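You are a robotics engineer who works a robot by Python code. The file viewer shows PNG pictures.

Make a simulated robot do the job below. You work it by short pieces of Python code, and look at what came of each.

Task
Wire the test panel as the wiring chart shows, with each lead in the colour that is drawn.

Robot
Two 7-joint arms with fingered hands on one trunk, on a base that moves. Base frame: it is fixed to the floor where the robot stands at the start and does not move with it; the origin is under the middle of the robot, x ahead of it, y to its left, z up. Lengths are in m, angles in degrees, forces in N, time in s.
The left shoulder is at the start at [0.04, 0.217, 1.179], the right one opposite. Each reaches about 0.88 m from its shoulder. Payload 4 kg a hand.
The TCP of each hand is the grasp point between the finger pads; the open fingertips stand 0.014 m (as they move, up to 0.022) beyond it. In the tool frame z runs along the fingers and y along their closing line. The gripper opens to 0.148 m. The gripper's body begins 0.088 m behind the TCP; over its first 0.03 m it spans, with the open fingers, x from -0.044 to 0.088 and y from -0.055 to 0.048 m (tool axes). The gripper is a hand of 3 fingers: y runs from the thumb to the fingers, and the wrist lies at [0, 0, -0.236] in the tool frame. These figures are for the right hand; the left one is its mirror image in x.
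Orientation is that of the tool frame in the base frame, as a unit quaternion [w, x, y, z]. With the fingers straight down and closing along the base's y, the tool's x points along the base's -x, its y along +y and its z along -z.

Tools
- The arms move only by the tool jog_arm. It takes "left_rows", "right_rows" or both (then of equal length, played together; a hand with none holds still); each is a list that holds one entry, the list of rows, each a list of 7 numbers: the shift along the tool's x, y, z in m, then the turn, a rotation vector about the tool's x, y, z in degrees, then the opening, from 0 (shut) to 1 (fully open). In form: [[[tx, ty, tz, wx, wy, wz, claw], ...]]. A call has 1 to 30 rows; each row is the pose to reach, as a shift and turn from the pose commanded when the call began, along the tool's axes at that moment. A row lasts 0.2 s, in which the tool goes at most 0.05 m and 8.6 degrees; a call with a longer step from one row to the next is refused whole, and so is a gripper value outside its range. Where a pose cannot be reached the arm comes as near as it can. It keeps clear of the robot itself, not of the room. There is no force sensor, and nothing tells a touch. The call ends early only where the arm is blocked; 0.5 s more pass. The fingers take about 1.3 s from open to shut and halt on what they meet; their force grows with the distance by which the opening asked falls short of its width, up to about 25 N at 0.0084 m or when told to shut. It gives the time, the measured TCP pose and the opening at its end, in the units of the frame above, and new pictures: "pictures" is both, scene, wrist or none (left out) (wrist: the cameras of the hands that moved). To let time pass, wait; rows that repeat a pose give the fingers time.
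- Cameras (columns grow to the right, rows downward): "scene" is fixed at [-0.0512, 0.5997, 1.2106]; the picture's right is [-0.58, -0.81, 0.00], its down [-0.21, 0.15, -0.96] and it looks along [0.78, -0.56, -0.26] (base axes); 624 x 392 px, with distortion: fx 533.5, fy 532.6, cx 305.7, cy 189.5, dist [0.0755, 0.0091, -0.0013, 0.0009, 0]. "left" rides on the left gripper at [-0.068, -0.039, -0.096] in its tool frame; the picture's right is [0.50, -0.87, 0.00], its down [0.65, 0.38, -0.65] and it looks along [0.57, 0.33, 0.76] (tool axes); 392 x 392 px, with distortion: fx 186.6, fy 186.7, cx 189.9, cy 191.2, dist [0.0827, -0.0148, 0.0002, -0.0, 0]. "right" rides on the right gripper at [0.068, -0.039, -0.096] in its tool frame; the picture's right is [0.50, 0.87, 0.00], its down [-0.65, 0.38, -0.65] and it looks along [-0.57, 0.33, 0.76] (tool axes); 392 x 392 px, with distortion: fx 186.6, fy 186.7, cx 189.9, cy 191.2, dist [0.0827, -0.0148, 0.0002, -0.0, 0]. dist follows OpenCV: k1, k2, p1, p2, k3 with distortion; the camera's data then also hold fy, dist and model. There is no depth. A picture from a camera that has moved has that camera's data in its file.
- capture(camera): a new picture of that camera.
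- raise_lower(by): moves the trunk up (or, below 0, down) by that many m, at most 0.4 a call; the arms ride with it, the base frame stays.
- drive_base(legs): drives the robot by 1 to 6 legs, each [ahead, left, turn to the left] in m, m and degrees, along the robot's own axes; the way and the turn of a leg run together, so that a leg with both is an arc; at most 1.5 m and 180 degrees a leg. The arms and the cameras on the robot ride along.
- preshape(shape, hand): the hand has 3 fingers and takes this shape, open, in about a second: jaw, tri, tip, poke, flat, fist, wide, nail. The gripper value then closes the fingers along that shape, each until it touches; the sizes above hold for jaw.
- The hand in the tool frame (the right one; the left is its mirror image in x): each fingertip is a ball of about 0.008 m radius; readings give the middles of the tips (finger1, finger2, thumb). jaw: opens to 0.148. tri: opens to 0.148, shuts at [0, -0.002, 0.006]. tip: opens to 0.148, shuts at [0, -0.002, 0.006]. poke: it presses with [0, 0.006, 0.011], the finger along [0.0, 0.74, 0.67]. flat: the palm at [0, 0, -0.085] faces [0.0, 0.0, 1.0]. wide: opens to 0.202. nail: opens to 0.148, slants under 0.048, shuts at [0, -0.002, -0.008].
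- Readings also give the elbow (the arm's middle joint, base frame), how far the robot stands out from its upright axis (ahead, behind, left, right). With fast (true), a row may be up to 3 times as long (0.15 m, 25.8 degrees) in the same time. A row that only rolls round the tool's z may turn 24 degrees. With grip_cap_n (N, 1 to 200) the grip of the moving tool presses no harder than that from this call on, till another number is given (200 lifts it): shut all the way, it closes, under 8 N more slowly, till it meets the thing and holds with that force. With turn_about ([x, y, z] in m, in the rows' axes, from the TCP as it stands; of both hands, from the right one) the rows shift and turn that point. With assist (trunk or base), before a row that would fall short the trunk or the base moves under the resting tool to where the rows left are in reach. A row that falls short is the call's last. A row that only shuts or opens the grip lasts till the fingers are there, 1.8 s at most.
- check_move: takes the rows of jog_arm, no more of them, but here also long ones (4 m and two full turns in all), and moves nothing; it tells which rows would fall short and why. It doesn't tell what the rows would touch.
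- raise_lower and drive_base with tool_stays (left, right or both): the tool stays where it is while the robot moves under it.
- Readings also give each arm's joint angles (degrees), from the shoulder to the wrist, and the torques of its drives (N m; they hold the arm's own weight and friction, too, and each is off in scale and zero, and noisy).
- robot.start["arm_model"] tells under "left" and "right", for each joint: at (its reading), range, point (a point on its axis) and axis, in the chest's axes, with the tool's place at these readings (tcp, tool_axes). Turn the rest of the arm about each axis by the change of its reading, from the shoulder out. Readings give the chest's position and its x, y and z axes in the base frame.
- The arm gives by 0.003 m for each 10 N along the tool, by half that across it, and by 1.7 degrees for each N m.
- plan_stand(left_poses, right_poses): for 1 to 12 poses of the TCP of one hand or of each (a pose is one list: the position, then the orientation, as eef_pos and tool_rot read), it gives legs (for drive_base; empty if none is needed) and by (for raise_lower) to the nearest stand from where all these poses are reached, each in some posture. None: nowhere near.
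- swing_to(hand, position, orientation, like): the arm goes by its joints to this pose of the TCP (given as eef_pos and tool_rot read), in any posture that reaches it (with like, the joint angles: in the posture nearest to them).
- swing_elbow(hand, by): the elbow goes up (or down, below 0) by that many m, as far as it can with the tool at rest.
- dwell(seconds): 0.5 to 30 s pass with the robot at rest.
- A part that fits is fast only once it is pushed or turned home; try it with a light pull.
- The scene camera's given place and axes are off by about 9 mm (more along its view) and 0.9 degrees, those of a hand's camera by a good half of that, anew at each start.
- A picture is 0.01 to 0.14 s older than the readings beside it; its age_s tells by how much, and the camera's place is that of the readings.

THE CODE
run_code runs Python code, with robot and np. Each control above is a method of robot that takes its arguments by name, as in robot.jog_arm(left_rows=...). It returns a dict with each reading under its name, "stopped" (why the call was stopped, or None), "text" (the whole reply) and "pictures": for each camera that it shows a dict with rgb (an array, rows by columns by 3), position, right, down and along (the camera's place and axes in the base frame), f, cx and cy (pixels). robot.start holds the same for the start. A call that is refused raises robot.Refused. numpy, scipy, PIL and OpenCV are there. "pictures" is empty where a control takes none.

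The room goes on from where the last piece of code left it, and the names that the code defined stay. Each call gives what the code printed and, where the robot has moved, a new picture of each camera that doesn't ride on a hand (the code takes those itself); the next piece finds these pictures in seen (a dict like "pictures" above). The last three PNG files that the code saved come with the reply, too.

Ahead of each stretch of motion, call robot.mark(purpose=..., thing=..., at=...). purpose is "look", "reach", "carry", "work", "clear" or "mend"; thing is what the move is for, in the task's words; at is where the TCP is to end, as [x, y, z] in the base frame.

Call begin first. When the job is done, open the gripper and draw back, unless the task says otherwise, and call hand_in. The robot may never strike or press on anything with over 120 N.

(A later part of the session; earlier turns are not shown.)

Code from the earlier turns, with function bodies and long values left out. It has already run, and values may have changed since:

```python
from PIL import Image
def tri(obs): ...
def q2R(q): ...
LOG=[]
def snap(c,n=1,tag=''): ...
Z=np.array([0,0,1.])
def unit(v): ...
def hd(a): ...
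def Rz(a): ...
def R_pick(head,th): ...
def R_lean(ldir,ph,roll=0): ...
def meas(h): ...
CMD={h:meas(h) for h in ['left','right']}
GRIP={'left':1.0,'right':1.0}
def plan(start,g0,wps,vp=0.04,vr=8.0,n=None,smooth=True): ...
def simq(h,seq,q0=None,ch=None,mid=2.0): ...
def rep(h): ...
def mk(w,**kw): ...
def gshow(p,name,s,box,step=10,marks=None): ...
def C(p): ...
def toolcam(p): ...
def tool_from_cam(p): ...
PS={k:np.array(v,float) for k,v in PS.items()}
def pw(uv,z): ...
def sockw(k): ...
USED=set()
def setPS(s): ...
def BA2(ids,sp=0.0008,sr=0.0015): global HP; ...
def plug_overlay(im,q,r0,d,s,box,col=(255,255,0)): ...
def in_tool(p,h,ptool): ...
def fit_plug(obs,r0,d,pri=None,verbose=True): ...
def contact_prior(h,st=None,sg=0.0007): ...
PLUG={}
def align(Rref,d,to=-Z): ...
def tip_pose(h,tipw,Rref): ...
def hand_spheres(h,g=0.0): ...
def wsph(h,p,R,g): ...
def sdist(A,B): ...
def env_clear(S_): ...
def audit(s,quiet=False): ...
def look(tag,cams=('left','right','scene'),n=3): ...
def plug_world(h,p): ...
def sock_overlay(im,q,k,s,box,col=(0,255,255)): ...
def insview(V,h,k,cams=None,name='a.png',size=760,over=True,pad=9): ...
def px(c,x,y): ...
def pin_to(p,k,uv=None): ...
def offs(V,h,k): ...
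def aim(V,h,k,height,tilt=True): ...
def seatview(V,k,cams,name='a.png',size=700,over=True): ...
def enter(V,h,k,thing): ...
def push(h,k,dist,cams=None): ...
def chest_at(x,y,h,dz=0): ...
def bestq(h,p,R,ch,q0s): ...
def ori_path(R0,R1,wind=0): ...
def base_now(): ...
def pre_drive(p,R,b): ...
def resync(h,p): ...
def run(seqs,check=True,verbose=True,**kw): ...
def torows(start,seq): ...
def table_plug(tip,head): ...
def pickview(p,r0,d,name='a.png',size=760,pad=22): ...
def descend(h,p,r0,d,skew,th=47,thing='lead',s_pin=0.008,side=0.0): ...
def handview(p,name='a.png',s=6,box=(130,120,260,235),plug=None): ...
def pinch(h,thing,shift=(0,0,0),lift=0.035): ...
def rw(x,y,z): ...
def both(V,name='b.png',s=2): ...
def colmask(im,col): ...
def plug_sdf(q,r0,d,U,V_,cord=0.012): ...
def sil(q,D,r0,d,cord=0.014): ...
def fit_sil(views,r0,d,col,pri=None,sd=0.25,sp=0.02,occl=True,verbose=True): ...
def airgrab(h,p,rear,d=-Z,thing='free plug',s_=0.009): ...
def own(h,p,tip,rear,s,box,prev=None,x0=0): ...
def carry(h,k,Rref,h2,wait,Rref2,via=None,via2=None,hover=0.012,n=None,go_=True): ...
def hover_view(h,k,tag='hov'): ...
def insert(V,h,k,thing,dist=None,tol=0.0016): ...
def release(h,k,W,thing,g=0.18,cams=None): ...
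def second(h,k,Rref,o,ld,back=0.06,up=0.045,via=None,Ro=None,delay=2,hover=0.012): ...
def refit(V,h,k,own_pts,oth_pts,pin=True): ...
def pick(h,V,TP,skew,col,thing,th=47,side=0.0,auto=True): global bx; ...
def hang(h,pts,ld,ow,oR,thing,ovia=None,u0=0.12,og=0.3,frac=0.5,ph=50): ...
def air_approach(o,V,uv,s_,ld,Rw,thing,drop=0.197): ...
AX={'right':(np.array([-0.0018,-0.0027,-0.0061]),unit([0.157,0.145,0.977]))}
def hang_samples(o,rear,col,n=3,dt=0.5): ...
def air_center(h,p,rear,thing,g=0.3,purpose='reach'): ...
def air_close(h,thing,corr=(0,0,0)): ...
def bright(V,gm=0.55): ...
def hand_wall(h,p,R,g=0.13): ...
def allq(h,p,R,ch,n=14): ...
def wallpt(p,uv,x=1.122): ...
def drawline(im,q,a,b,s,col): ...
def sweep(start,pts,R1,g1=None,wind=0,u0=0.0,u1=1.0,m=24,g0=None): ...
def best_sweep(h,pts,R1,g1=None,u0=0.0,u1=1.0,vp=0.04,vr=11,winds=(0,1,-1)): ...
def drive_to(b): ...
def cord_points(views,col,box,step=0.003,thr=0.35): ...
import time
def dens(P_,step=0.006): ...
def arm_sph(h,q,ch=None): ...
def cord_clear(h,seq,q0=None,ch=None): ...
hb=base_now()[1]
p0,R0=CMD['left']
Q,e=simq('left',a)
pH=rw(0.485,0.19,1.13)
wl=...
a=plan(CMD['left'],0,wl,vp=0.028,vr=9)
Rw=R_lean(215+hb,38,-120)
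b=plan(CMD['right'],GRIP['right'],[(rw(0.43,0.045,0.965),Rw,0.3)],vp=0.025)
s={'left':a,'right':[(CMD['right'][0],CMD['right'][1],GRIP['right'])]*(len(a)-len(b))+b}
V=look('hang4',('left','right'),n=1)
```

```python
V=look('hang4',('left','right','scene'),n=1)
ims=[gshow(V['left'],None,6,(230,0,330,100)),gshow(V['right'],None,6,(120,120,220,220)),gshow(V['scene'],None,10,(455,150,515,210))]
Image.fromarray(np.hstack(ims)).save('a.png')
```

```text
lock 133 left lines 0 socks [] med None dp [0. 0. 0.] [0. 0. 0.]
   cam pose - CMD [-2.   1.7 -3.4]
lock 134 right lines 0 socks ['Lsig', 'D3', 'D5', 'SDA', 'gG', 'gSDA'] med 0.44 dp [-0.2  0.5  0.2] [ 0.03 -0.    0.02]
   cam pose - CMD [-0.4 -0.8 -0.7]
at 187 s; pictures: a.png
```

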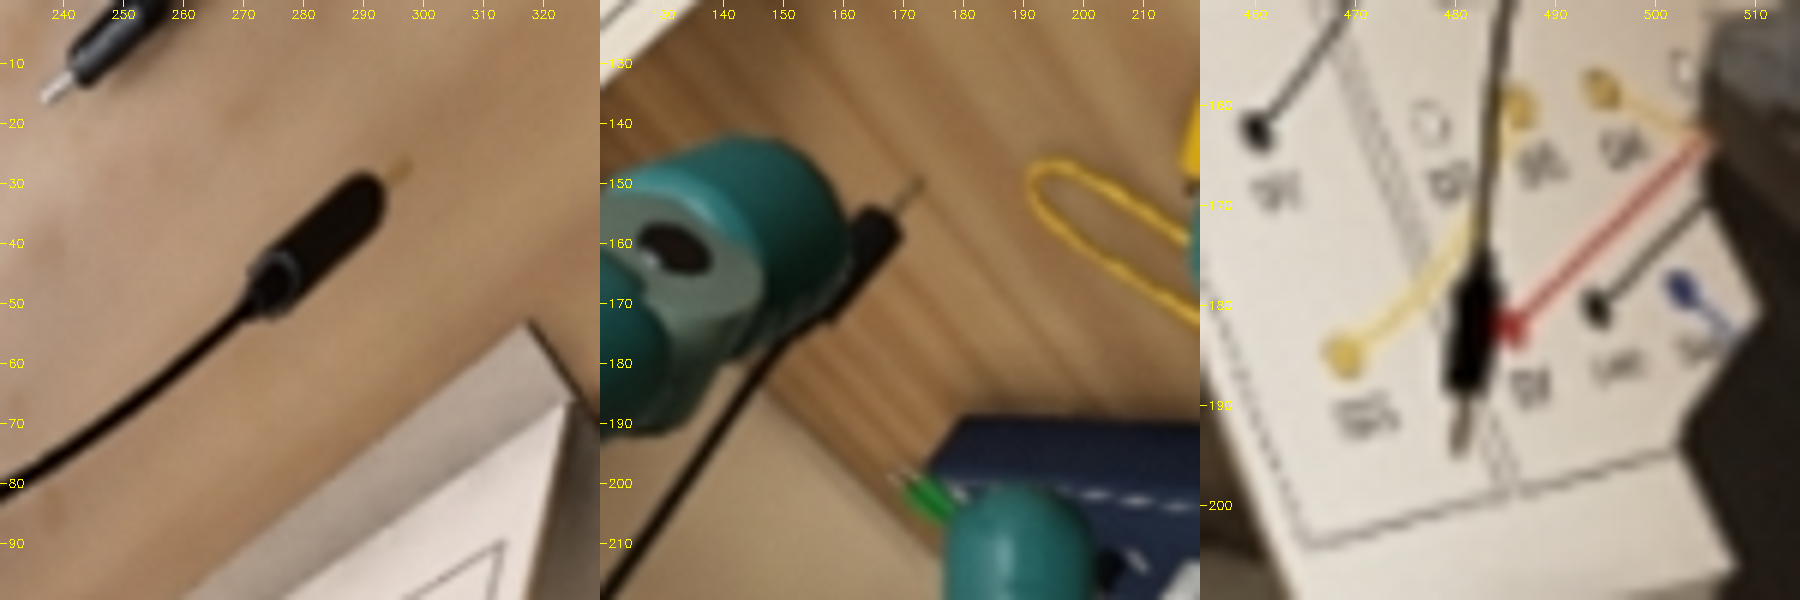

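```python
Cs=[C(V[c]) for c in ('left','right','scene')]
tip=tri(list(zip(Cs,[(297.5,27),(173,149.5),(480.3,194.5)]))); rr=tri(list(zip(Cs,[(275,46.5),(155,170),(482.2,178)])))
print(tip,rr); print(unit(tip[0]-rr[0]),np.linalg.norm(tip[0]-rr[0]), rr[0]-meas('left')[0])
print(tri(list(zip(Cs[:2],[(297.5,27),(173,149.5)]))))
```

```text
(array([ 0.6773, -0.4159,  0.8881]), [array([-1.9,  1.6]), array([0.5, 0.5]), array([-0.5,  0.5])]) (array([ 0.6753, -0.4167,  0.9278]), [array([-0.9,  1.3]), array([0.8, 0.2]), array([-0.1,  0.1])])
[ 0.049   0.0188 -0.9986] 0.039796095796457 [-0.0296 -0.0591 -0.2012]
(array([ 0.6782, -0.4156,  0.8868]), [array([-0.6,  1.4]), array([0.9, 0.1])])
at 187 s; pictures: none, as the robot has not moved
```

```python
rear=np.array([0.6758,-0.4165,0.927]); ld=215+hb
pgr=rear-[0,0,0.009]-Rw@[0,0,0.004]; S_=wsph('right',pgr,Rw,0.3); print(S_[S_[:,1]<-0.43].round(3))
qs=C(V['scene']); qr=C(V['right']); print('chart corners',tri([(qs,(466,216)),(qr,(164,93))]), tri([(qs,(427,108)),(C(V['left']),(262,240))]))
```

```text
[[ 0.683 -0.444  0.927  0.009]
 [ 0.681 -0.448  0.933  0.009]
 [ 0.679 -0.452  0.939  0.01 ]
 [ 0.676 -0.456  0.945  0.01 ]
 [ 0.671 -0.458  0.954  0.011]
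 [ 0.666 -0.46   0.963  0.011]
 [ 0.661 -0.462  0.972  0.012]
 [ 0.651 -0.454  0.981  0.012]
 [ 0.641 -0.447  0.99   0.012]
 [ 0.567 -0.467  0.98   0.022]
 [ 0.567 -0.449  1.002  0.02 ]]
chart corners (array([ 0.7446, -0.4702,  0.8026]), [array([2.2, 3.3]), array([-3.6,  4.9])]) (array([ 0.8644, -0.4565,  1.0766]), [array([ 5.6, -3.2]), array([11.9,  1.6])])
at 187 s; pictures: none, as the robot has not moved
```

```python
def air_go(o,V,rear,ld,Rw,thing,short=0.0):
    resync(o,V[o]); pgr=rear-[0,0,0.009]-Rw@[0,0,0.004]; robot.mark(purpose='reach',thing=thing,at=list(pgr))
    s=mk({o:[(pgr+0.055*hd(ld)+[0,0,0.010],Rw,0.3),(pgr+short*hd(ld),Rw,0.3)]},vp=0.018); audit(s); run(s,verbose=False); time.sleep(3.3)
    return look('round',(o,),n=1)
W=air_go('right',V,rear,ld,Rw,'free black plug')
t,R=tool_from_cam(W['right']); pr=(R.T@(rear-t),R.T@(-Z)); print(pr)
f=fit_sil([toolcam(W['right'])],*pr,'black',sd=0.03,sp=0.004)
im=handview(W['right'],None,6,plug=pr); plug_overlay(im,toolcam(W['right']),*f,6,(130,120,260,235),(0,255,255))
pl=snap('left',1,'round')
Image.fromarray(np.hstack([im,np.array(Image.fromarray(pl['rgb']).crop((200,0,330,130)).resize((690,690),Image.BICUBIC))])).save('a.png')
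```

```text
rows 9 hand-hand 0.102 at 8 tcp sep max 0.226
  right env (0.0902, 'tab', 8) ik 4.1 [  86.    8.  -98.  107. -156.   81.  111.]
lock 136 right lines 27 socks ['Rsig', 'D5', 'D6'] med 0.07 dp [-0.3 -0.2 -1.2] [-0.02  0.04 -0.01]
   cam pose - CMD [0.5 0.9 1.3]
(array([-0.0034, -0.0031, -0.0023]), array([0.5324, 0.3037, 0.7901]))
sil fit rear [-0.0075  0.0005  0.0011] d [0.523 0.292 0.801]
at 190 s; pictures: scene, a.png
```

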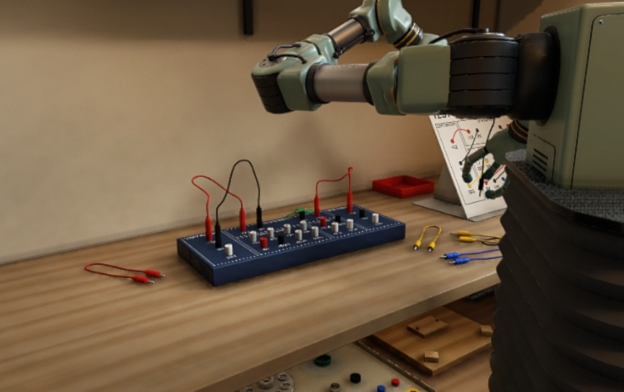

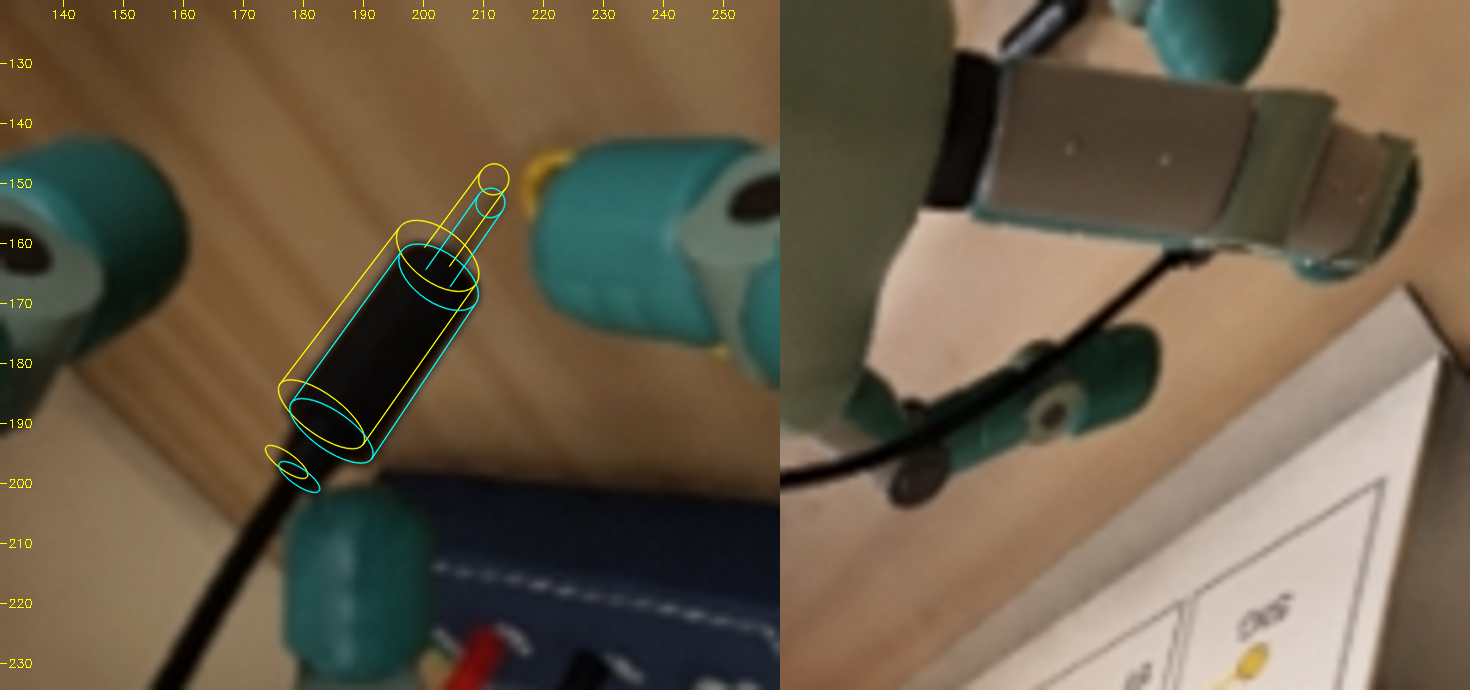

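```python
tc=toolcam(W['right']); r_est=f[0]+0.65*((pr[0]-f[0])@unit(f[0]-tc['position']))*unit(f[0]-tc['position']); print(r_est)
corr=R@(r_est-np.array([-0.0045,-0.0026,-0.0035])); print(corr)
p3=air_close('right','free black plug',corr)
PLUG['right']=AX['right']; bxr=(152,135,222,210)
im1=handview(bright({'r':p3})['r'],None,8,bxr,PLUG['right']); Image.fromarray(np.hstack([im1,np.array(Image.fromarray(p3['rgb']).resize((600,600)))])).save('a.png')
```

```text
[-0.0053 -0.0007 -0.0019]
[ 0.0011  0.0018 -0.0014]
[[0.0088, 0.0045, 0.0032], [-0.0094, 0.0069, 0.0027], [0.0003, -0.0127, 0.0047]] 0.0169
at 192 s; pictures: scene, a.png
```

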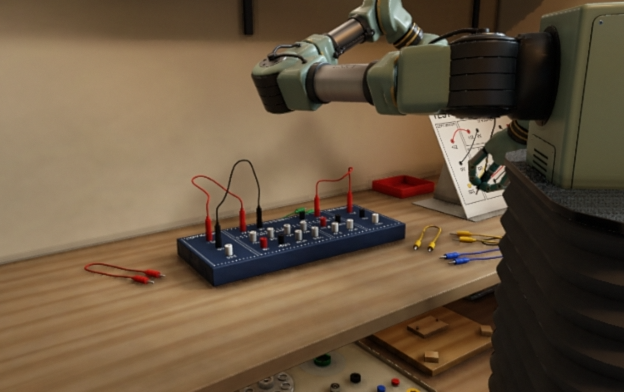

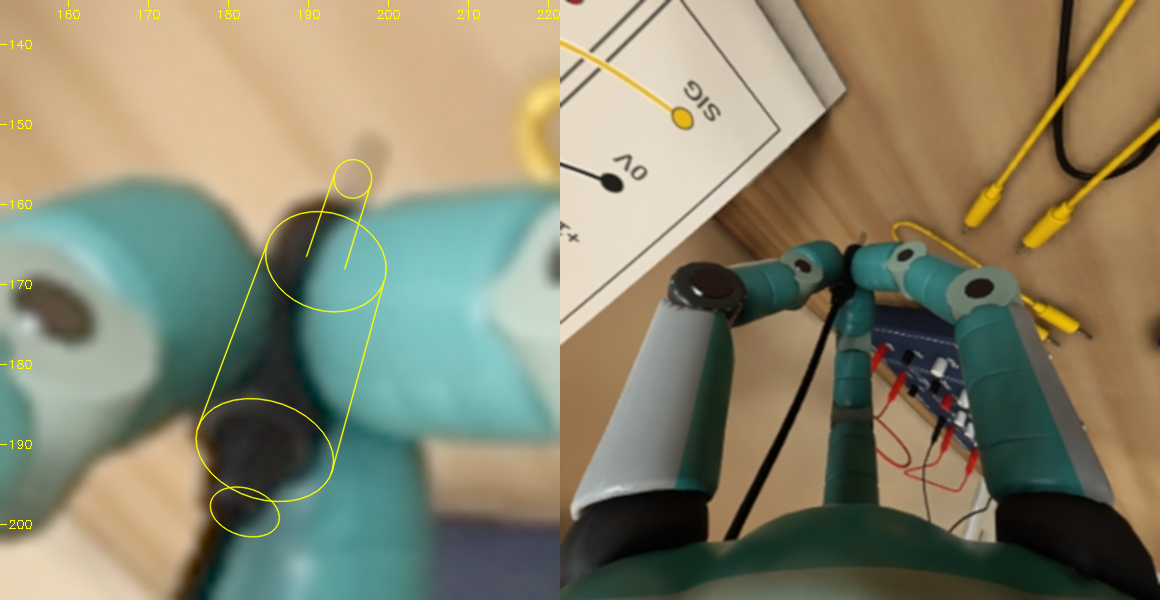

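```python
own('right',p3,(370,152),(262,435),8,bxr,prev=AX['right'])
b3=(0.225,-0.08,0); ch=chest_at(*b3)
for ld in (120,130,140):
    pl_,Rl_=tip_pose('left',sockw('S0R')+[0,0,-0.014],R_lean(ld,50)); print(ld,allq('left',pl_,Rl_,ch,6),env_clear(wsph('left',pl_,Rl_,0.18)))
    cord_clear('left',[(pl_,Rl_,0.18)]*2,[90,50,-70,90,-90,70,140],ch)
for ld in (150,180,200,220,240):
    pr_,Rr_=tip_pose('right',sockw('R0')+[0,0,-0.014],R_lean(ld,20,-120)); print(ld,allq('right',pr_,Rr_,ch,6),env_clear(wsph('right',pr_,Rr_,0.18)),np.degrees(np.arctan2(-Rr_[1,2],-Rr_[0,2])).round(),(Rr_@[0.068,-0.039,-0.096]).round(3))
    cord_clear('right',[(pr_,Rr_,0.18)]*2,[86,8,-98,107,-156,81,111],ch)
```

```text
rear [-2.5 -2.4 -3.2] d [0.233 0.157 0.96 ] phi 16.3 tipball [ 6.8  3.9 35.4] sd 0.86 res [-0.2  0.2  0.1  0.  -0.8  0.1  1.5  0.2 -0.3 -0.4  0.1  1.5]
120 [array([  92.,   18., -129.,   70.,  -22.,   15.,  112.]), array([  57.,   19.,  -53.,   70., -125.,   63.,  135.]), array([ 64.,  22., -68.,  70.,  95., -52., -12.]), array([ 71.,  24., -84.,  70., -99.,  42., 145.])] {'tab': 0.0443, 'wall': 0.1756, 'panel': 0.0051}
left cords {'redL': (0.05, 1, 27), 'blkL': (0.015, 1, 27), 'redR': (0.026, 0, 9)}
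130 [array([  97.,   16., -136.,   78.,   22.,   -2.,   90.]), array([  65.,   24.,  -74.,   78., -127.,   48.,  168.]), array([  85.,   23., -112.,   78., -110.,   21., -168.]), array([  96.,   17., -134.,   78., -125.,    4., -128.]), array([  98.,   14., -139.,   78.,  -42.,   -3.,  156.])] {'tab': 0.0443, 'wall': 0.1823, 'D9': 0.0051}
left cords {'redL': (0.064, 0, 27), 'blkL': (0.031, 1, 27), 'redR': (0.023, 0, 10)}
140 [array([  48.,   15.,  -45.,   83., -160.,   71.,  164.]), array([ 70.,  24., -85.,  83.,  61., -46.,  43.]), array([  91.,   19., -123.,   83., -147.,   24., -117.])] {'tab': 0.0443, 'wall': 0.1871, 'D9': -0.0048}
left cords {'redL': (0.08, 1, 27), 'blkL': (0.045, 0, 7), 'redR': (0.019, 0, 10)}
150 [array([  96.,   16., -116.,   80., -120.,   83.,  133.]), array([  77.,   19.,  -82.,   80., -156.,  113.,  112.])] {'tab': 0.0606, 'wall': 0.2387, 'R0': 0.0106} 146.0 [-0.089 -0.025  0.082]
right cords {'redL': (0.228, 0, 15), 'blkL': (0.188, 0, 15), 'redR': (-0.015, 1, 27)}
180 [array([  72.,   24.,  -74.,   86., -156.,  108.,   83.]), array([  90.,   24., -105.,   86., -128.,   82.,  103.])] {'tab': 0.0606, 'wall': 0.2599, 'R0': 0.0106} 176.0 [-0.065 -0.066  0.082]
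right cords {'redL': (0.223, 0, 15), 'blkL': (0.184, 1, 15), 'redR': (-0.003, 1, 27)}
200 [array([  68.,   25.,  -68.,   86., -155.,  107.,   60.]), array([  92.,   26., -107.,   86., -120.,   74.,   83.])] {'tab': 0.0606, 'wall': 0.2463, 'R0': 0.0106} -164.0 [-0.038 -0.084  0.082]
right cords {'redL': (0.228, 1, 15), 'blkL': (0.189, 0, 15), 'redR': (0.003, 0, 17)}
220 [array([  67.,   26.,  -65.,   84., -149.,  104.,   38.]), array([ 104.,   22., -130.,   84.,  115.,  -50.,  -91.]), array([  82.,   29.,  -91.,   84., -125.,   82.,   53.])] {'tab': 0.0606, 'wall': 0.2353, 'R12': 0.0078} -144.0 [-0.007 -0.092  0.082]
right cords {'redL': (0.238, 0, 15), 'blkL': (0.201, 1, 15), 'redR': (0.009, 0, 27)}
240 [array([  92.,   28., -108.,   79., -101.,   67.,   31.]), array([  65.,   25.,  -58.,   79., -148.,  107.,   11.])] {'tab': 0.0606, 'wall': 0.2286, 'R12': 0.001} -124.0 [ 0.025 -0.089  0.082]
right cords {'redL': (0.252, 0, 14), 'blkL': (0.215, 0, 14), 'redR': (-0.0, 1, 24)}
at 192 s; pictures: none, as the robot has not moved
```

```python
robot.mark(purpose='carry',thing='black lead',at=list(np.array([b3[0],b3[1],0])+[0.485,0.19,1.13]))
drive_to(b3); time.sleep(1)
V=look('drv',('left','right'),n=2); both(V)
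CAMT={'left':np.array([-0.068,-0.039,-0.096]),'right':np.array([0.068,-0.039,-0.096])}
CAMA={'left':unit([0.57,0.33,0.76]),'right':unit([-0.57,0.33,0.76])}
def post_sph():
    out=[]
    for k in PS:
        w=sockw(k); out+=[[*w[:2],z,0.006] for z in np.arange(w[2]-0.012,w[2]+(0.034 if k in USED else -0.005),0.006)]
    return np.array(out)
def vis(o,po,Ro,targets,extra=None,k=None):
    c=po+Ro@CAMT[o]; S_=np.r_[wsph(o,po,Ro,0.0)[:-2],post_sph()]
    if extra is not None: S_=np.r_[S_,extra]
    if k: S_=S_[np.linalg.norm(S_[:,:2]-sockw(k)[:2],axis=1)>0.001]
    out=[]
    for T in targets:
        d=T-c; L_=np.linalg.norm(d); d/=L_; u=np.clip((S_[:,:3]-c)@d,0.01,L_-0.008); out.append((round(float((np.linalg.norm(c+u[:,None]*d-S_[:,:3],axis=1)-S_[:,3]).min()),3),round(float(np.degrees(np.arccos(d@(Ro@CAMA[o]))))),round(float(L_),2)))
    return out
pl_,Rl_=tip_pose('left',sockw('S0R')+[0,0,0.012],R_lean(125,50)); ex=wsph('left',pl_,Rl_,0)
for ld in (185,200,215):
  for wt in ([0.825,-0.215,0.885],[0.81,-0.2,0.89],[0.80,-0.18,0.885],[0.84,-0.23,0.89],[0.79,-0.21,0.885]):
    pr_,Rr_=tip_pose('right',wt,R_lean(ld,20,-120)); print(ld,wt,vis('right',pr_,Rr_,[sockw('S0R'),sockw('S0R')+[0,0,0.014]],ex,'S0R'))
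```

```text
drive 1 legs -> [0.225, -0.0784, 0.0] None
lock 139 left lines 206 socks ['D3', 'D9', '5V', 'gSCL'] med 0.15 dp [-0.   0.4  0.8] [ 0.01 -0.04  0.1 ]
   cam pose - CMD [ 0.1  0.6 -1. ]
lock 140 right lines 129 socks ['D3', '5V', 'SDA'] med 0.12 dp [-0.6  1.8 -0.7] [-0.06  0.03 -0.02]
   cam pose - CMD [0.6 1.5 0.4]
185 [0.825, -0.215, 0.885] [(-0.008, 10, 0.29), (-0.007, 13, 0.28)]
185 [0.81, -0.2, 0.89] [(-0.003, 9, 0.29), (-0.001, 11, 0.28)]
185 [0.8, -0.18, 0.885] [(0.006, 10, 0.28), (0.009, 12, 0.27)]
185 [0.84, -0.23, 0.89] [(0.0, 12, 0.3), (-0.0, 14, 0.29)]
185 [0.79, -0.21, 0.885] [(0.003, 12, 0.3), (0.005, 14, 0.3)]
200 [0.825, -0.215, 0.885] [(0.007, 11, 0.29), (0.008, 13, 0.28)]
200 [0.81, -0.2, 0.89] [(0.004, 12, 0.29), (0.006, 14, 0.28)]
200 [0.8, -0.18, 0.885] [(-0.002, 14, 0.28), (-0.0, 16, 0.27)]
200 [0.84, -0.23, 0.89] [(-0.001, 10, 0.3), (-0.001, 12, 0.29)]
200 [0.79, -0.21, 0.885] [(0.003, 15, 0.3), (0.005, 17, 0.3)]
215 [0.825, -0.215, 0.885] [(-0.001, 15, 0.29), (0.001, 17, 0.28)]
215 [0.81, -0.2, 0.89] [(-0.008, 17, 0.28), (-0.006, 19, 0.28)]
215 [0.8, -0.18, 0.885] [(-0.006, 20, 0.27), (-0.009, 22, 0.26)]
215 [0.84, -0.23, 0.89] [(0.004, 13, 0.3), (0.005, 15, 0.29)]
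215 [0.79, -0.21, 0.885] [(-0.009, 21, 0.3), (-0.008, 22, 0.29)]
at 194 s; pictures: scene, b.png
```

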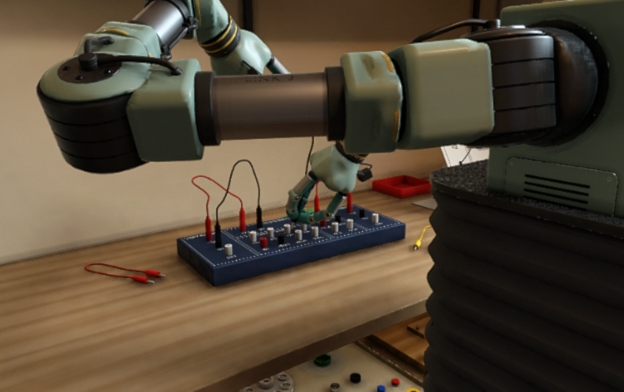

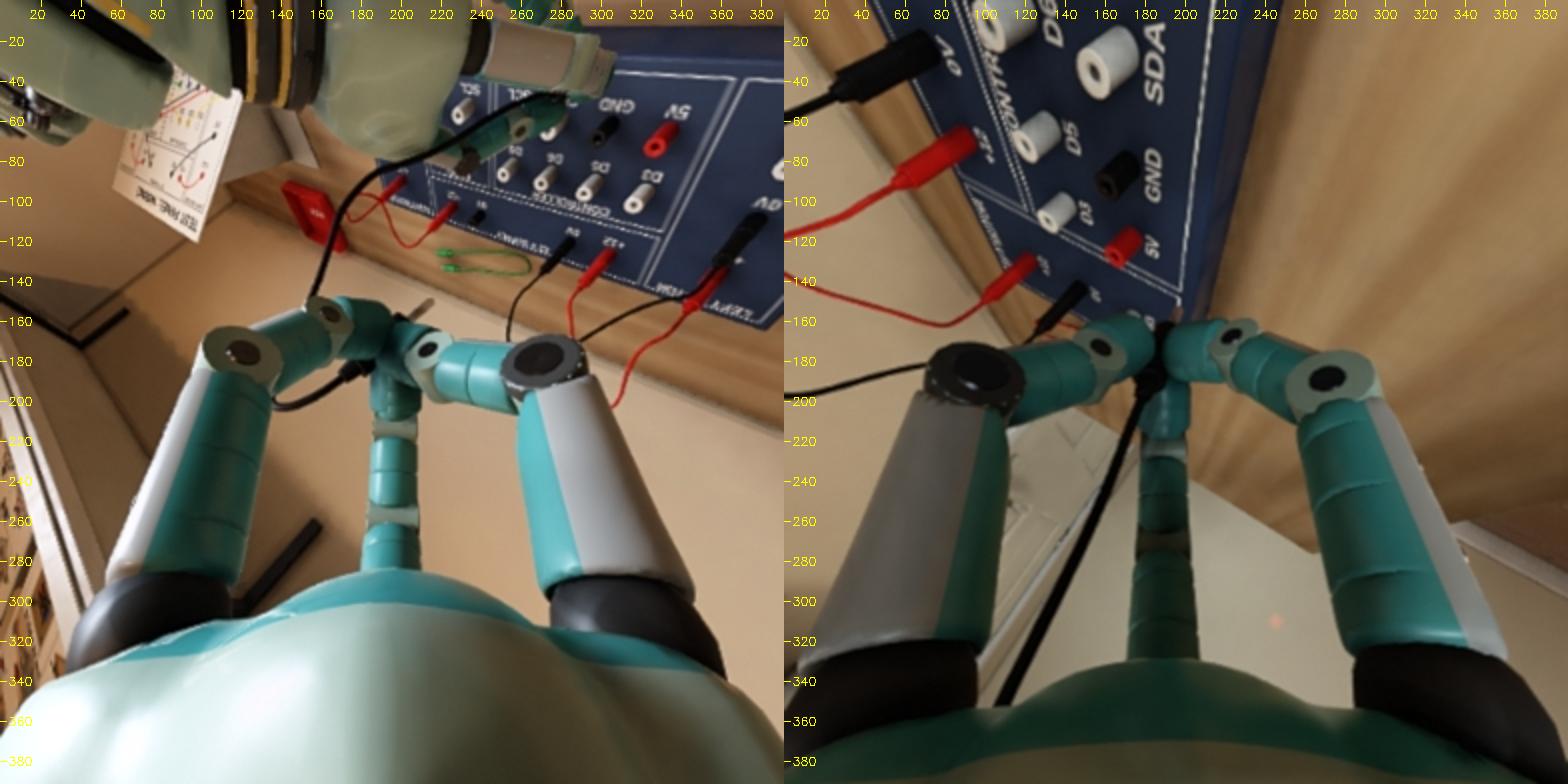

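```python
for c in ('left','right'): resync(c,V[c])
s=carry('left','S0R',R_lean(125,50),'right',[0.825,-0.215,0.885],R_lean(200,20,-120),via=[[0.78,-0.02,1.08],[0.86,-0.075,0.99]],via2=[[0.725,-0.10,0.935],[0.755,-0.215,0.935]])
for h in s: cord_clear(h,s[h])
print([round(float(np.linalg.norm(a[0]-b[0])),3) for a,b in zip(s['left'],s['right'])], len(s['left']),len(s['right']))
```

```text
left roll -9 ik 0.0
right roll 13 ik 0.0
rows 20 hand-hand 0.073 at 16 tcp sep max 0.213
  left env (0.0239, 'S0R', 19) ik 0.0 [  61.   21.  -59.   76. -129.   62.  150.]
  right env (0.0456, 'R12', 16) ik 0.0 [  94.   31. -102.   91. -122.   81.   79.]
left cords {'redL': (0.069, 19, 27), 'blkL': (0.025, 19, 27), 'redR': (0.031, 19, 9)}
right cords {'redL': (0.167, 0, 21), 'blkL': (0.15, 0, 23), 'redR': (0.0, 16, 15)}
[0.213, 0.206, 0.199, 0.194, 0.189, 0.186, 0.183, 0.18, 0.179, 0.179, 0.182, 0.183, 0.18, 0.174, 0.165, 0.157, 0.157] 20 17
at 194 s; pictures: none, as the robot has not moved
```

```python
robot.mark(purpose='carry',thing='black lead',at=list(s['left'][-1][0]))
run(s); V=hover_view('left','S0R'); insview(bright(V),'left','S0R',['left','right'],size=700); both(V)
```

```text
left t 199.2 pos [ 0.8992 -0.0737  0.8984] err mm [ 1.7 -3.1 -2. ] deg [ 0.1 -0.1  0. ] gap 0.0132 
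   q [66.2, 24.0, -69.0, 78.0, -122.7, 54.0, 156.9] tips [[-0.0096, 0.0002, 0.0029], [0.0094, 0.0022, 0.0025], [0.0002, -0.0033, -0.0001]]
right t 199.2 pos [ 0.8219 -0.2178  0.9233] err mm [-0.6 -2.7  2.1] deg [ 0.1 -0.2  0. ] gap 0.0166 
   q [88.2, 32.2, -91.2, 92.5, -130.4, 90.5, 75.0] tips [[0.0068, 0.0044, 0.0037], [-0.01, 0.0047, 0.0038], [-0.0006, -0.0118, 0.0039]]
lock 141 left lines 119 socks [] med 0.06 dp [ 0.7 -1.2  0.3] [-0.02  0.    0.04]
   cam pose - CMD [ 0.6 -1.2 -0.9]
lock 142 right lines 117 socks ['Rsig', 'D3', 'gSCL'] med 0.14 dp [-0.4  1.2  0.1] [-0.02  0.06  0.06]
   cam pose - CMD [ 0.4 -1.8  0. ]
tip ball - hole (mm) [ 0.67 -1.16 11.08] tilt [0.1 0.1]
{'left': (10, (162, 130, 232, 200), 0), 'right': (13, (131, 208, 183, 260), 700)}
{'left': (10, (162, 130, 232, 200), 0), 'right': (13, (131, 208, 183, 260), 700)}
at 199 s; pictures: scene, a.png, b.png
```

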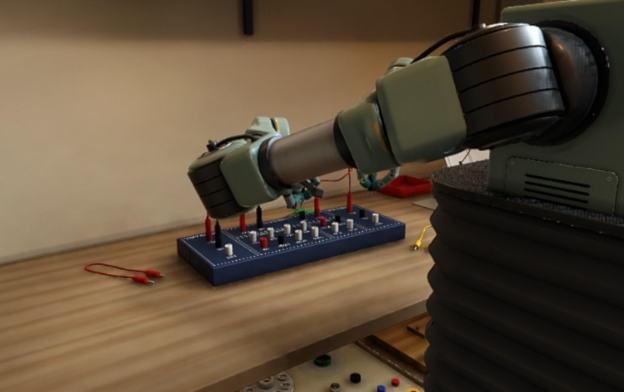

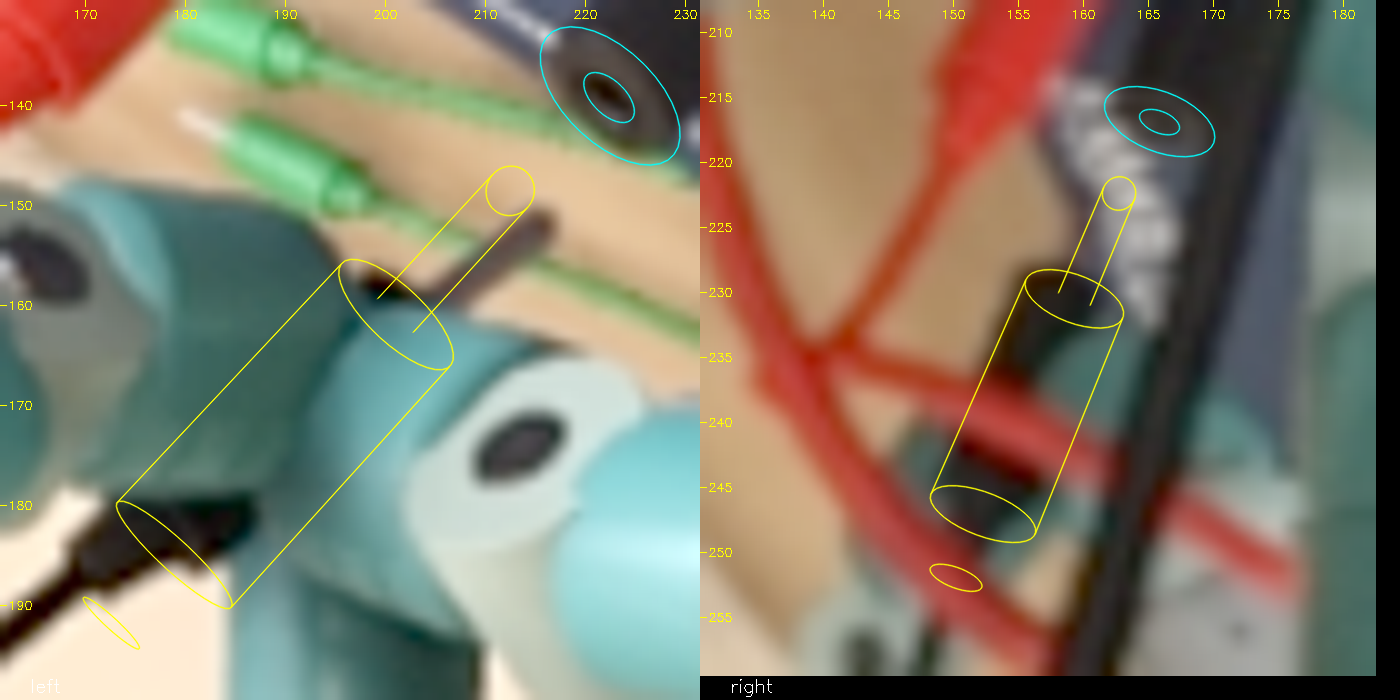

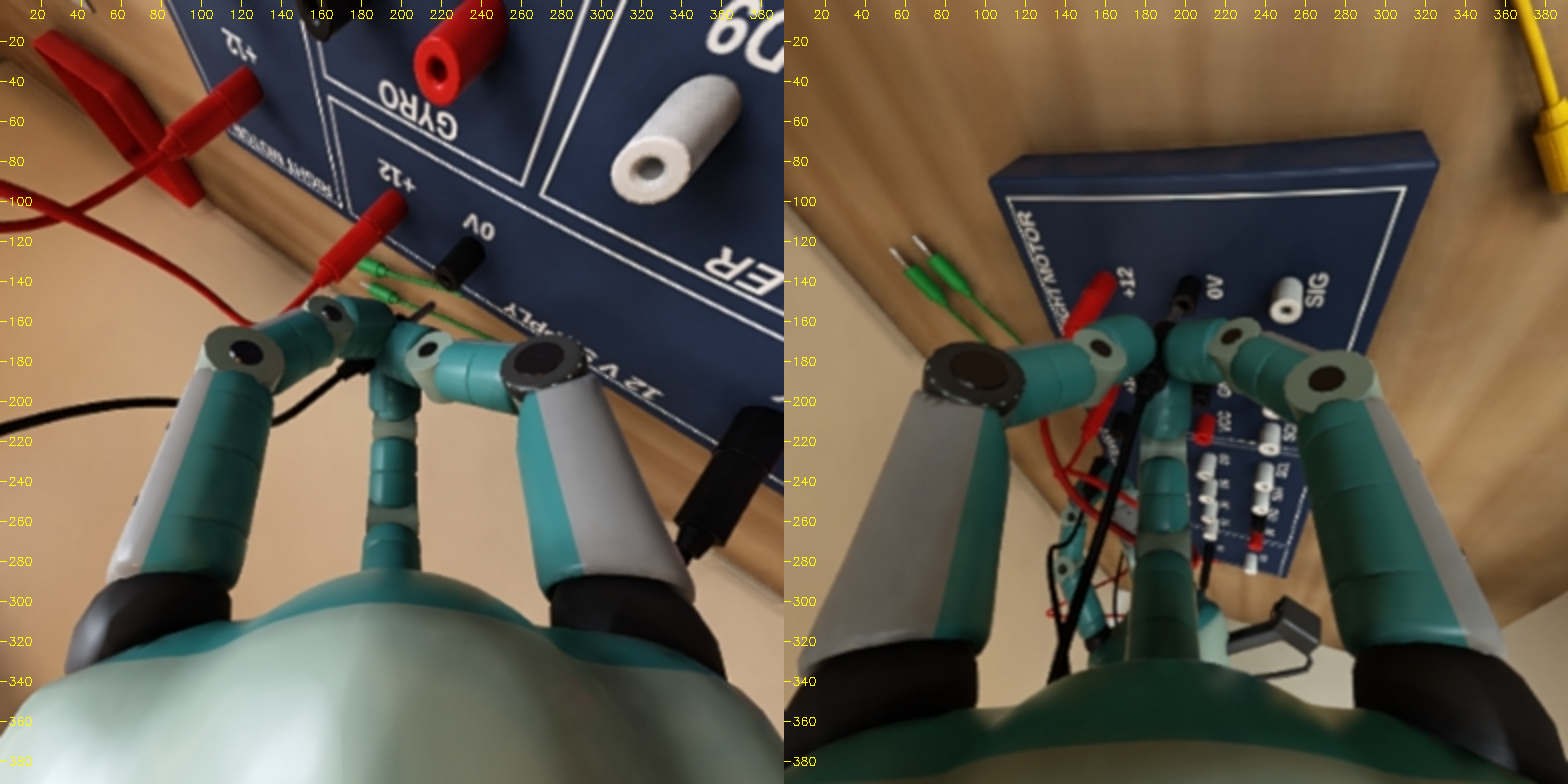

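```python
V2=look('hov',('left','right'),n=6)
insview(bright(V2),'left','S0R',['left','right'],size=700,over=False)
```

```text
lock 143 left lines 118 socks [] med 0.06 dp [ 0.7 -1.2  0.3] [-0.02  0.    0.04]
   cam pose - CMD [ 0.6 -1.2 -0.9]
lock 144 right lines 116 socks ['Rsig', 'D3', 'gSCL'] med 0.14 dp [-0.4  1.2  0.1] [-0.01  0.06  0.06]
   cam pose - CMD [ 0.4 -1.8  0. ]
{'left': (10, (162, 130, 232, 200), 0), 'right': (13, (131, 208, 183, 260), 700)}
at 199 s; pictures: a.png
```

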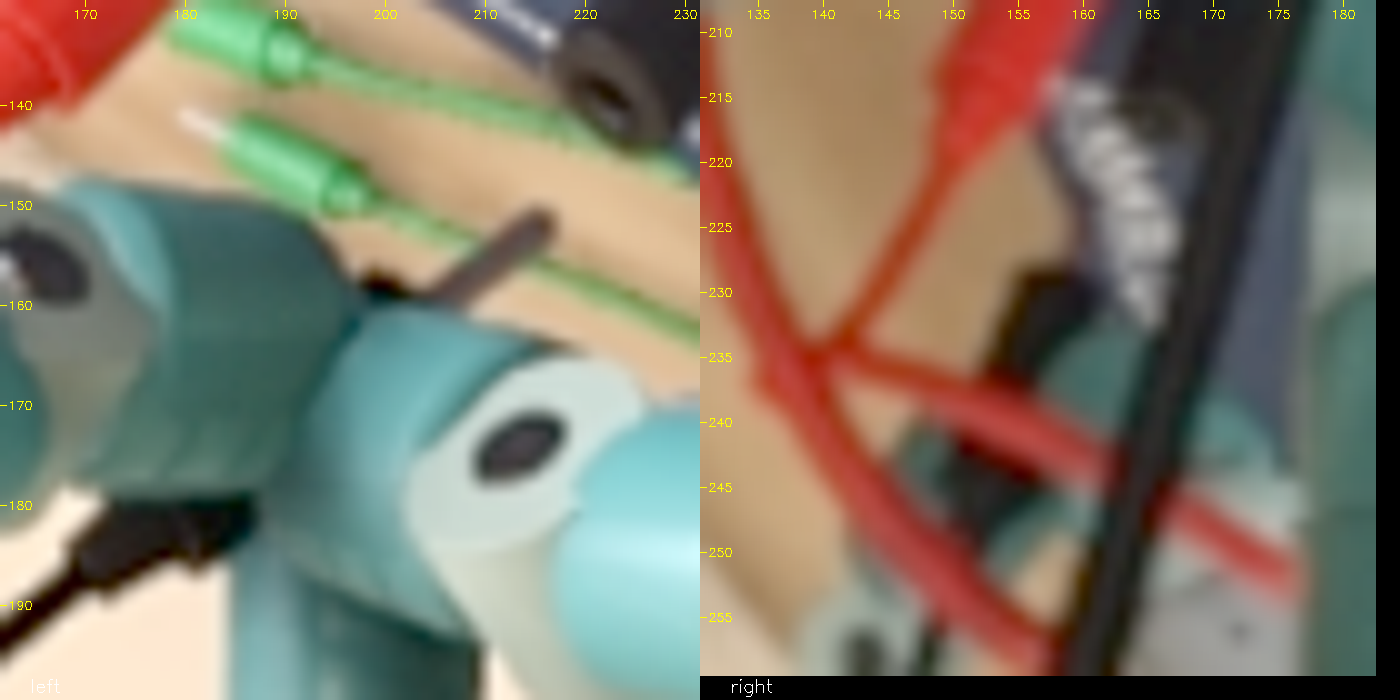

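```python
V=V2
for i in range(2):
    refit(V,'left','S0R',{'tip':(533,230),'rear':(152,518),'relief':(87,572)},{'front':(1064,290),'axis':(997,462)})
insview(bright(V),'left','S0R',['left','right'],size=700)
```

```text
rear [-2.  13.8  3.4] d [ 0.149 -0.763  0.629] phi 51.0 tipball [  4.  -16.9  28.7] sd 0.65 res [ 0.1 -0.5  0.6  0.3 -0.5  0.6 -0.8  0.3 -0.1 -0.1  0.3  2.8 -0.1 -0.4 -1.1  0.1  0.9]
tip ball - hole (mm) [ 4.77  0.93 10.6 ] tilt [7.3 6.7]
rear [-2.1 13.7  3.4] d [ 0.155 -0.76   0.631] phi 50.9 tipball [  4.1 -16.8  28.8] sd 0.63 res [ 0.1 -0.2  0.6 -0.  -0.6  0.2 -0.8  0.2 -0.2 -0.2  0.3  0.1  0.   0.  -0.1 -0.   0. ]
tip ball - hole (mm) [ 4.94  0.92 10.57] tilt [7.7 6.8]
{'left': (10, (160, 128, 230, 198), 0), 'right': (14, (133, 208, 183, 258), 700)}
at 199 s; pictures: a.png
```

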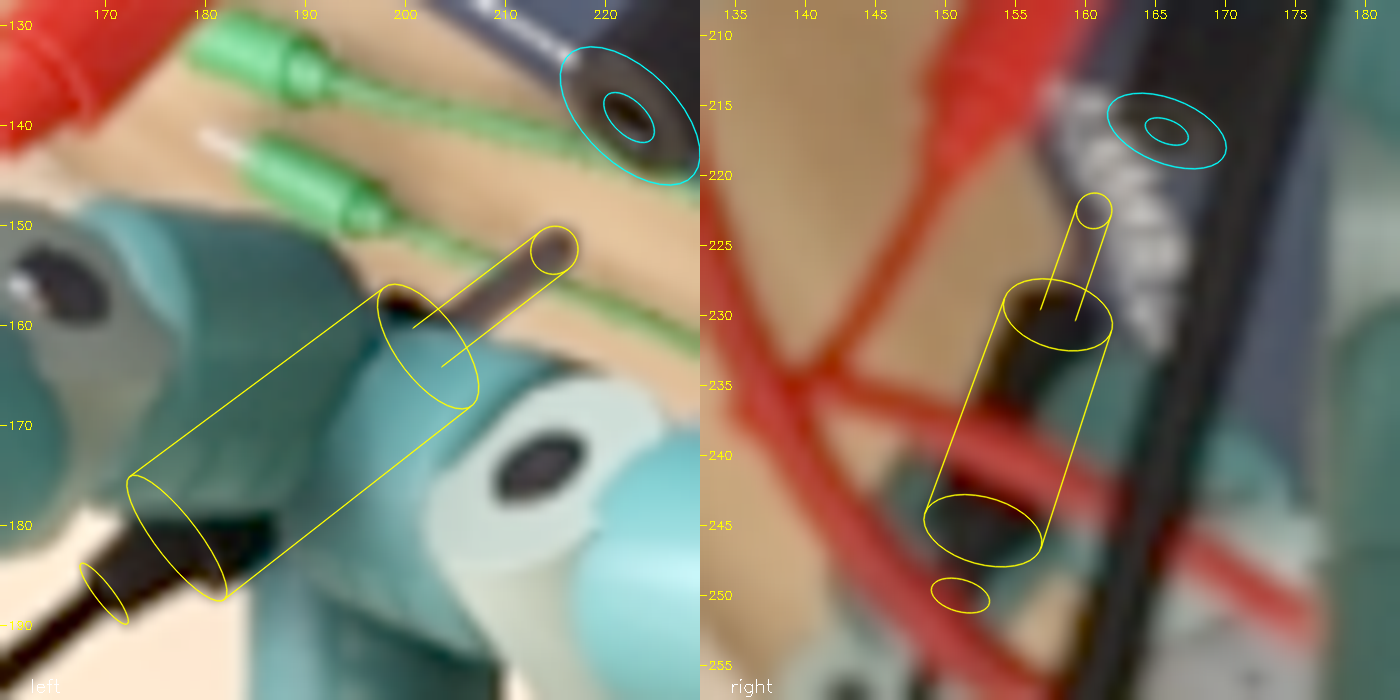

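```python
pa,Ra=aim(V,'left','S0R',0.0035); print(np.degrees(np.arctan2(-Ra[1,2],-Ra[0,2])),env_clear(wsph('left',pa-[0,0,0.018],Ra,0.18))); cord_clear('left',[(pa-[0,0,0.018],Ra,0.18)]*2)
robot.mark(purpose='carry',thing='black plug',at=list(pa))
run({'left':plan(CMD['left'],0,[(pa+[0,0,0.003],Ra,None),(pa,None,None)],vp=0.004,vr=4)},verbose=False)
V=look('near',('left','right'),n=5); offs(V,'left','S0R'); rep('left'); insview(bright(V),'left','S0R',['left','right'],size=700); insview(bright(V),'left','S0R',['left','right'],'b.png',size=700,over=False)
```

```text
117.47676731143716 {'tab': 0.0449, 'wall': 0.1743, 'panel': 0.0057}
left cords {'redL': (0.043, 0, 27), 'blkL': (0.009, 0, 27), 'redR': (0.027, 0, 9)}
lock 145 left lines 127 socks [] med 0.05 dp [0.6 0.4 0.5] [ 0.02 -0.02  0.02]
   cam pose - CMD [ 1.  -0.5 -0.5]
lock 146 right lines 118 socks ['Rsig', 'D3', 'gSCL'] med 0.12 dp [ 0.6  0.7 -0. ] [-0.03  0.01  0.07]
   cam pose - CMD [ 0.5 -0.5  0.1]
tip ball - hole (mm) [0.3  0.59 3.9 ] tilt [-0.1 -0.3]
left t 200.8 pos [ 0.8972 -0.0695  0.8949] err mm [ 0.4 -1.8  1.5] deg [-0.1 -0.   0. ] gap 0.0132 
   q [64.4, 23.1, -64.8, 71.0, -109.6, 56.0, 147.8] tips [[-0.0096, 0.0002, 0.0029], [0.0094, 0.0022, 0.0025], [0.0002, -0.0033, -0.0001]]
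{'left': (10, (160, 135, 226, 201), 0), 'right': (14, (134, 208, 182, 256), 700)}
{'left': (10, (160, 135, 226, 201), 0), 'right': (14, (134, 208, 182, 256), 700)}
at 201 s; pictures: scene, a.png, b.png
```

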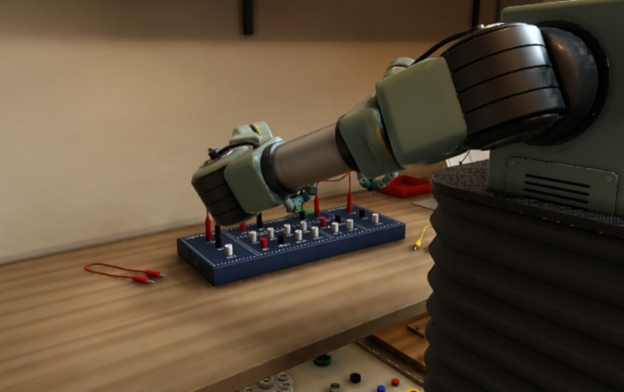

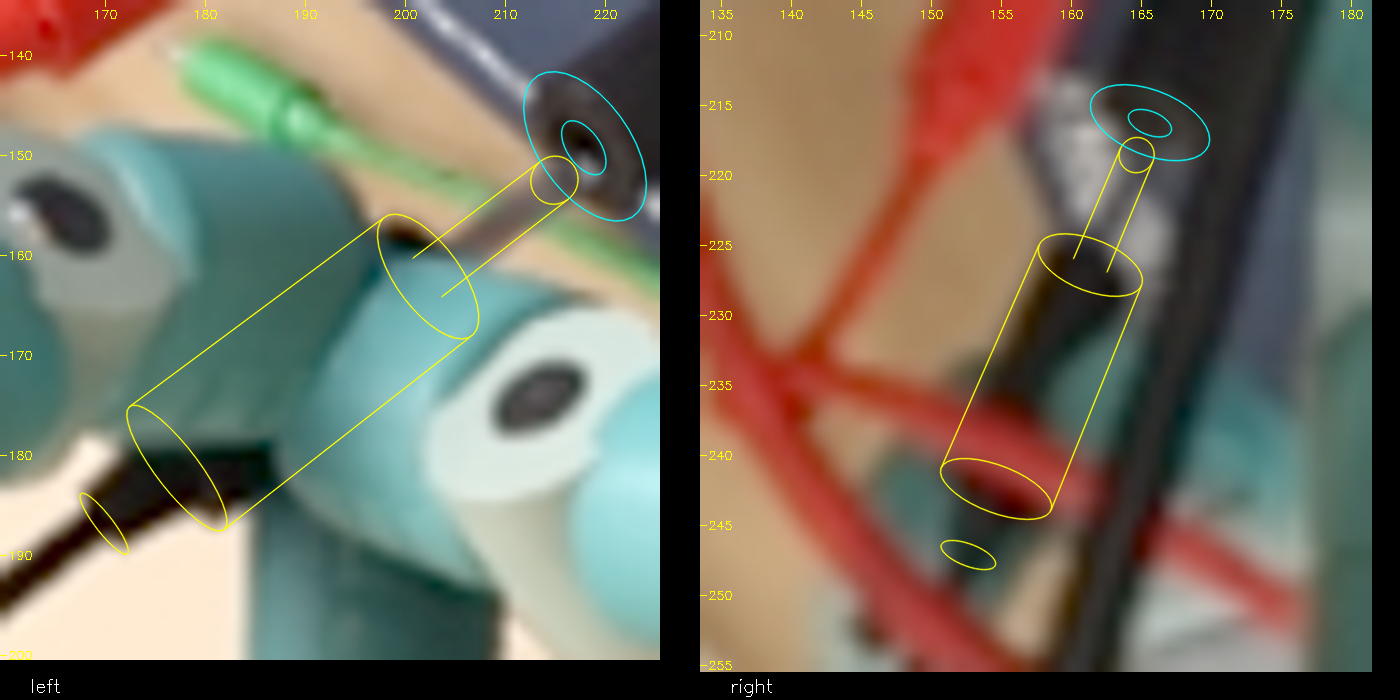

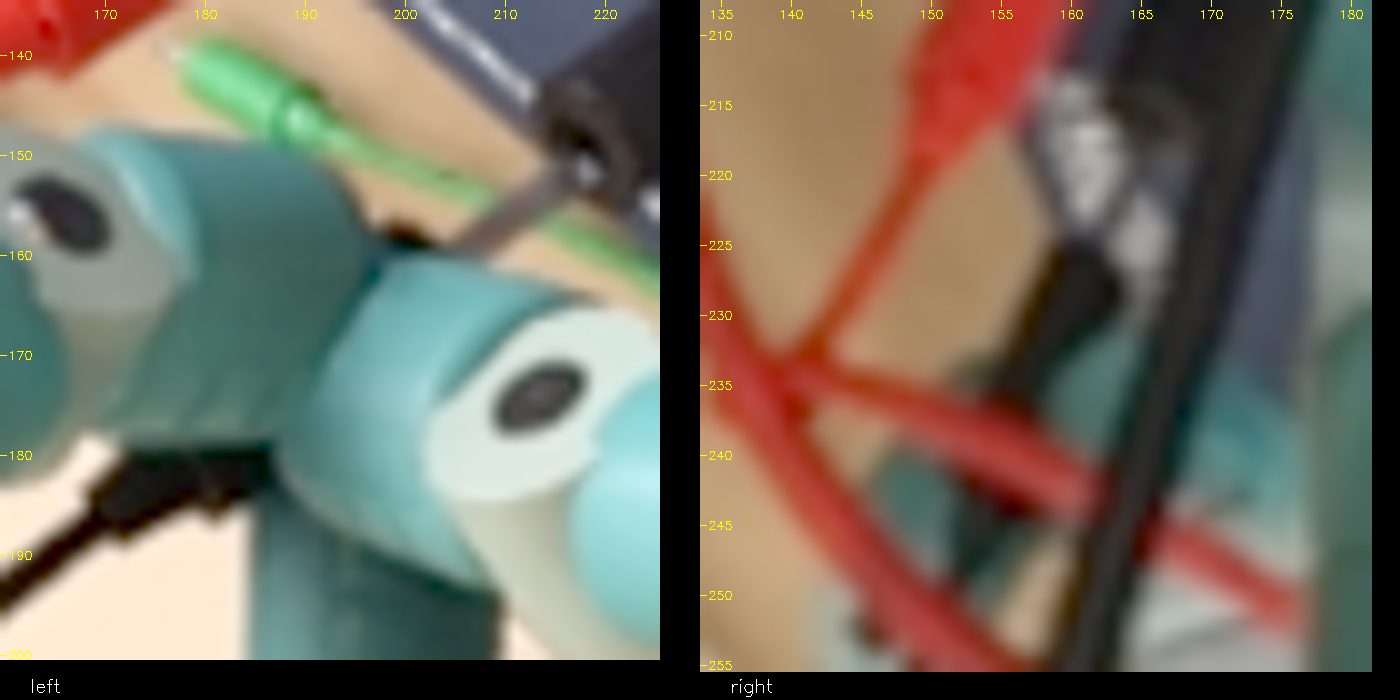

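```python
def seat(V,h,k,thing,dist=None):
    o='right' if h=='left' else 'left'; tilted=PLUG[h][1][2]<0.85
    W,e=enter(V,h,k,thing)
    if e[2]>-0.0015 or np.hypot(*e[:2])>0.0015: print('entry doubtful'); W=look('in',(h,o)); insview(W,h,k,[h,o],size=700); return W,False
    W,e=push(h,k,dist or (0.0245 if tilted else 0.0215),(h,o)); insview(bright(W),h,k,[h,o],size=600); return W,True
W,ok=seat(V,'left','S0R','black plug'); print(ok, (tool_from_cam(W['left'])[0]-CMD['left'][0])*1000)
```

```text
lock 147 left lines 125 socks [] med 0.04 dp [-0.5 -0.6 -0.3] [-0.02  0.02  0.05]
   cam pose - CMD [ 0.3 -0.1  0.8]
tip ball - hole (mm) [-0.74  0.34 -2.67] tilt [-0.2 -0.3]
   tips [[-0.0096, 0.0002, 0.0029], [0.0097, 0.0032, 0.0027], [0.0002, -0.0033, -0.0001]] tq [19.77, 1.75, 4.16, 0.98, -0.07, -0.08, -0.05]
lock 148 left lines 114 socks [] med 0.08 dp [-0.1  0.3 -0.4] [0.03 0.06 0.01]
   cam pose - CMD [1.1 0.1 9.5]
lock 149 right lines 113 socks ['Lsig', 'Rsig', 'gSCL'] med 0.11 dp [-0.  -1.   0.1] [-0.03  0.03 -0.06]
   cam pose - CMD [-0.5  0.1  0.3]
tip ball - hole (mm) [  0.37   0.2  -18.28] tilt [ 0.5 -1. ]
   tips [[-0.0096, 0.0002, 0.0029], [0.0086, 0.0045, 0.0032], [0.0008, -0.0017, -0.0011]] tq [10.85, 2.15, 0.54, -1.11, -1.07, 1.22, -0.09]
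{'left': (9, (159, 138, 223, 202), 0), 'right': (13, (141, 197, 185, 241), 600)}
True [1.0718 0.1006 9.4977]
at 206 s; pictures: scene, a.png
```

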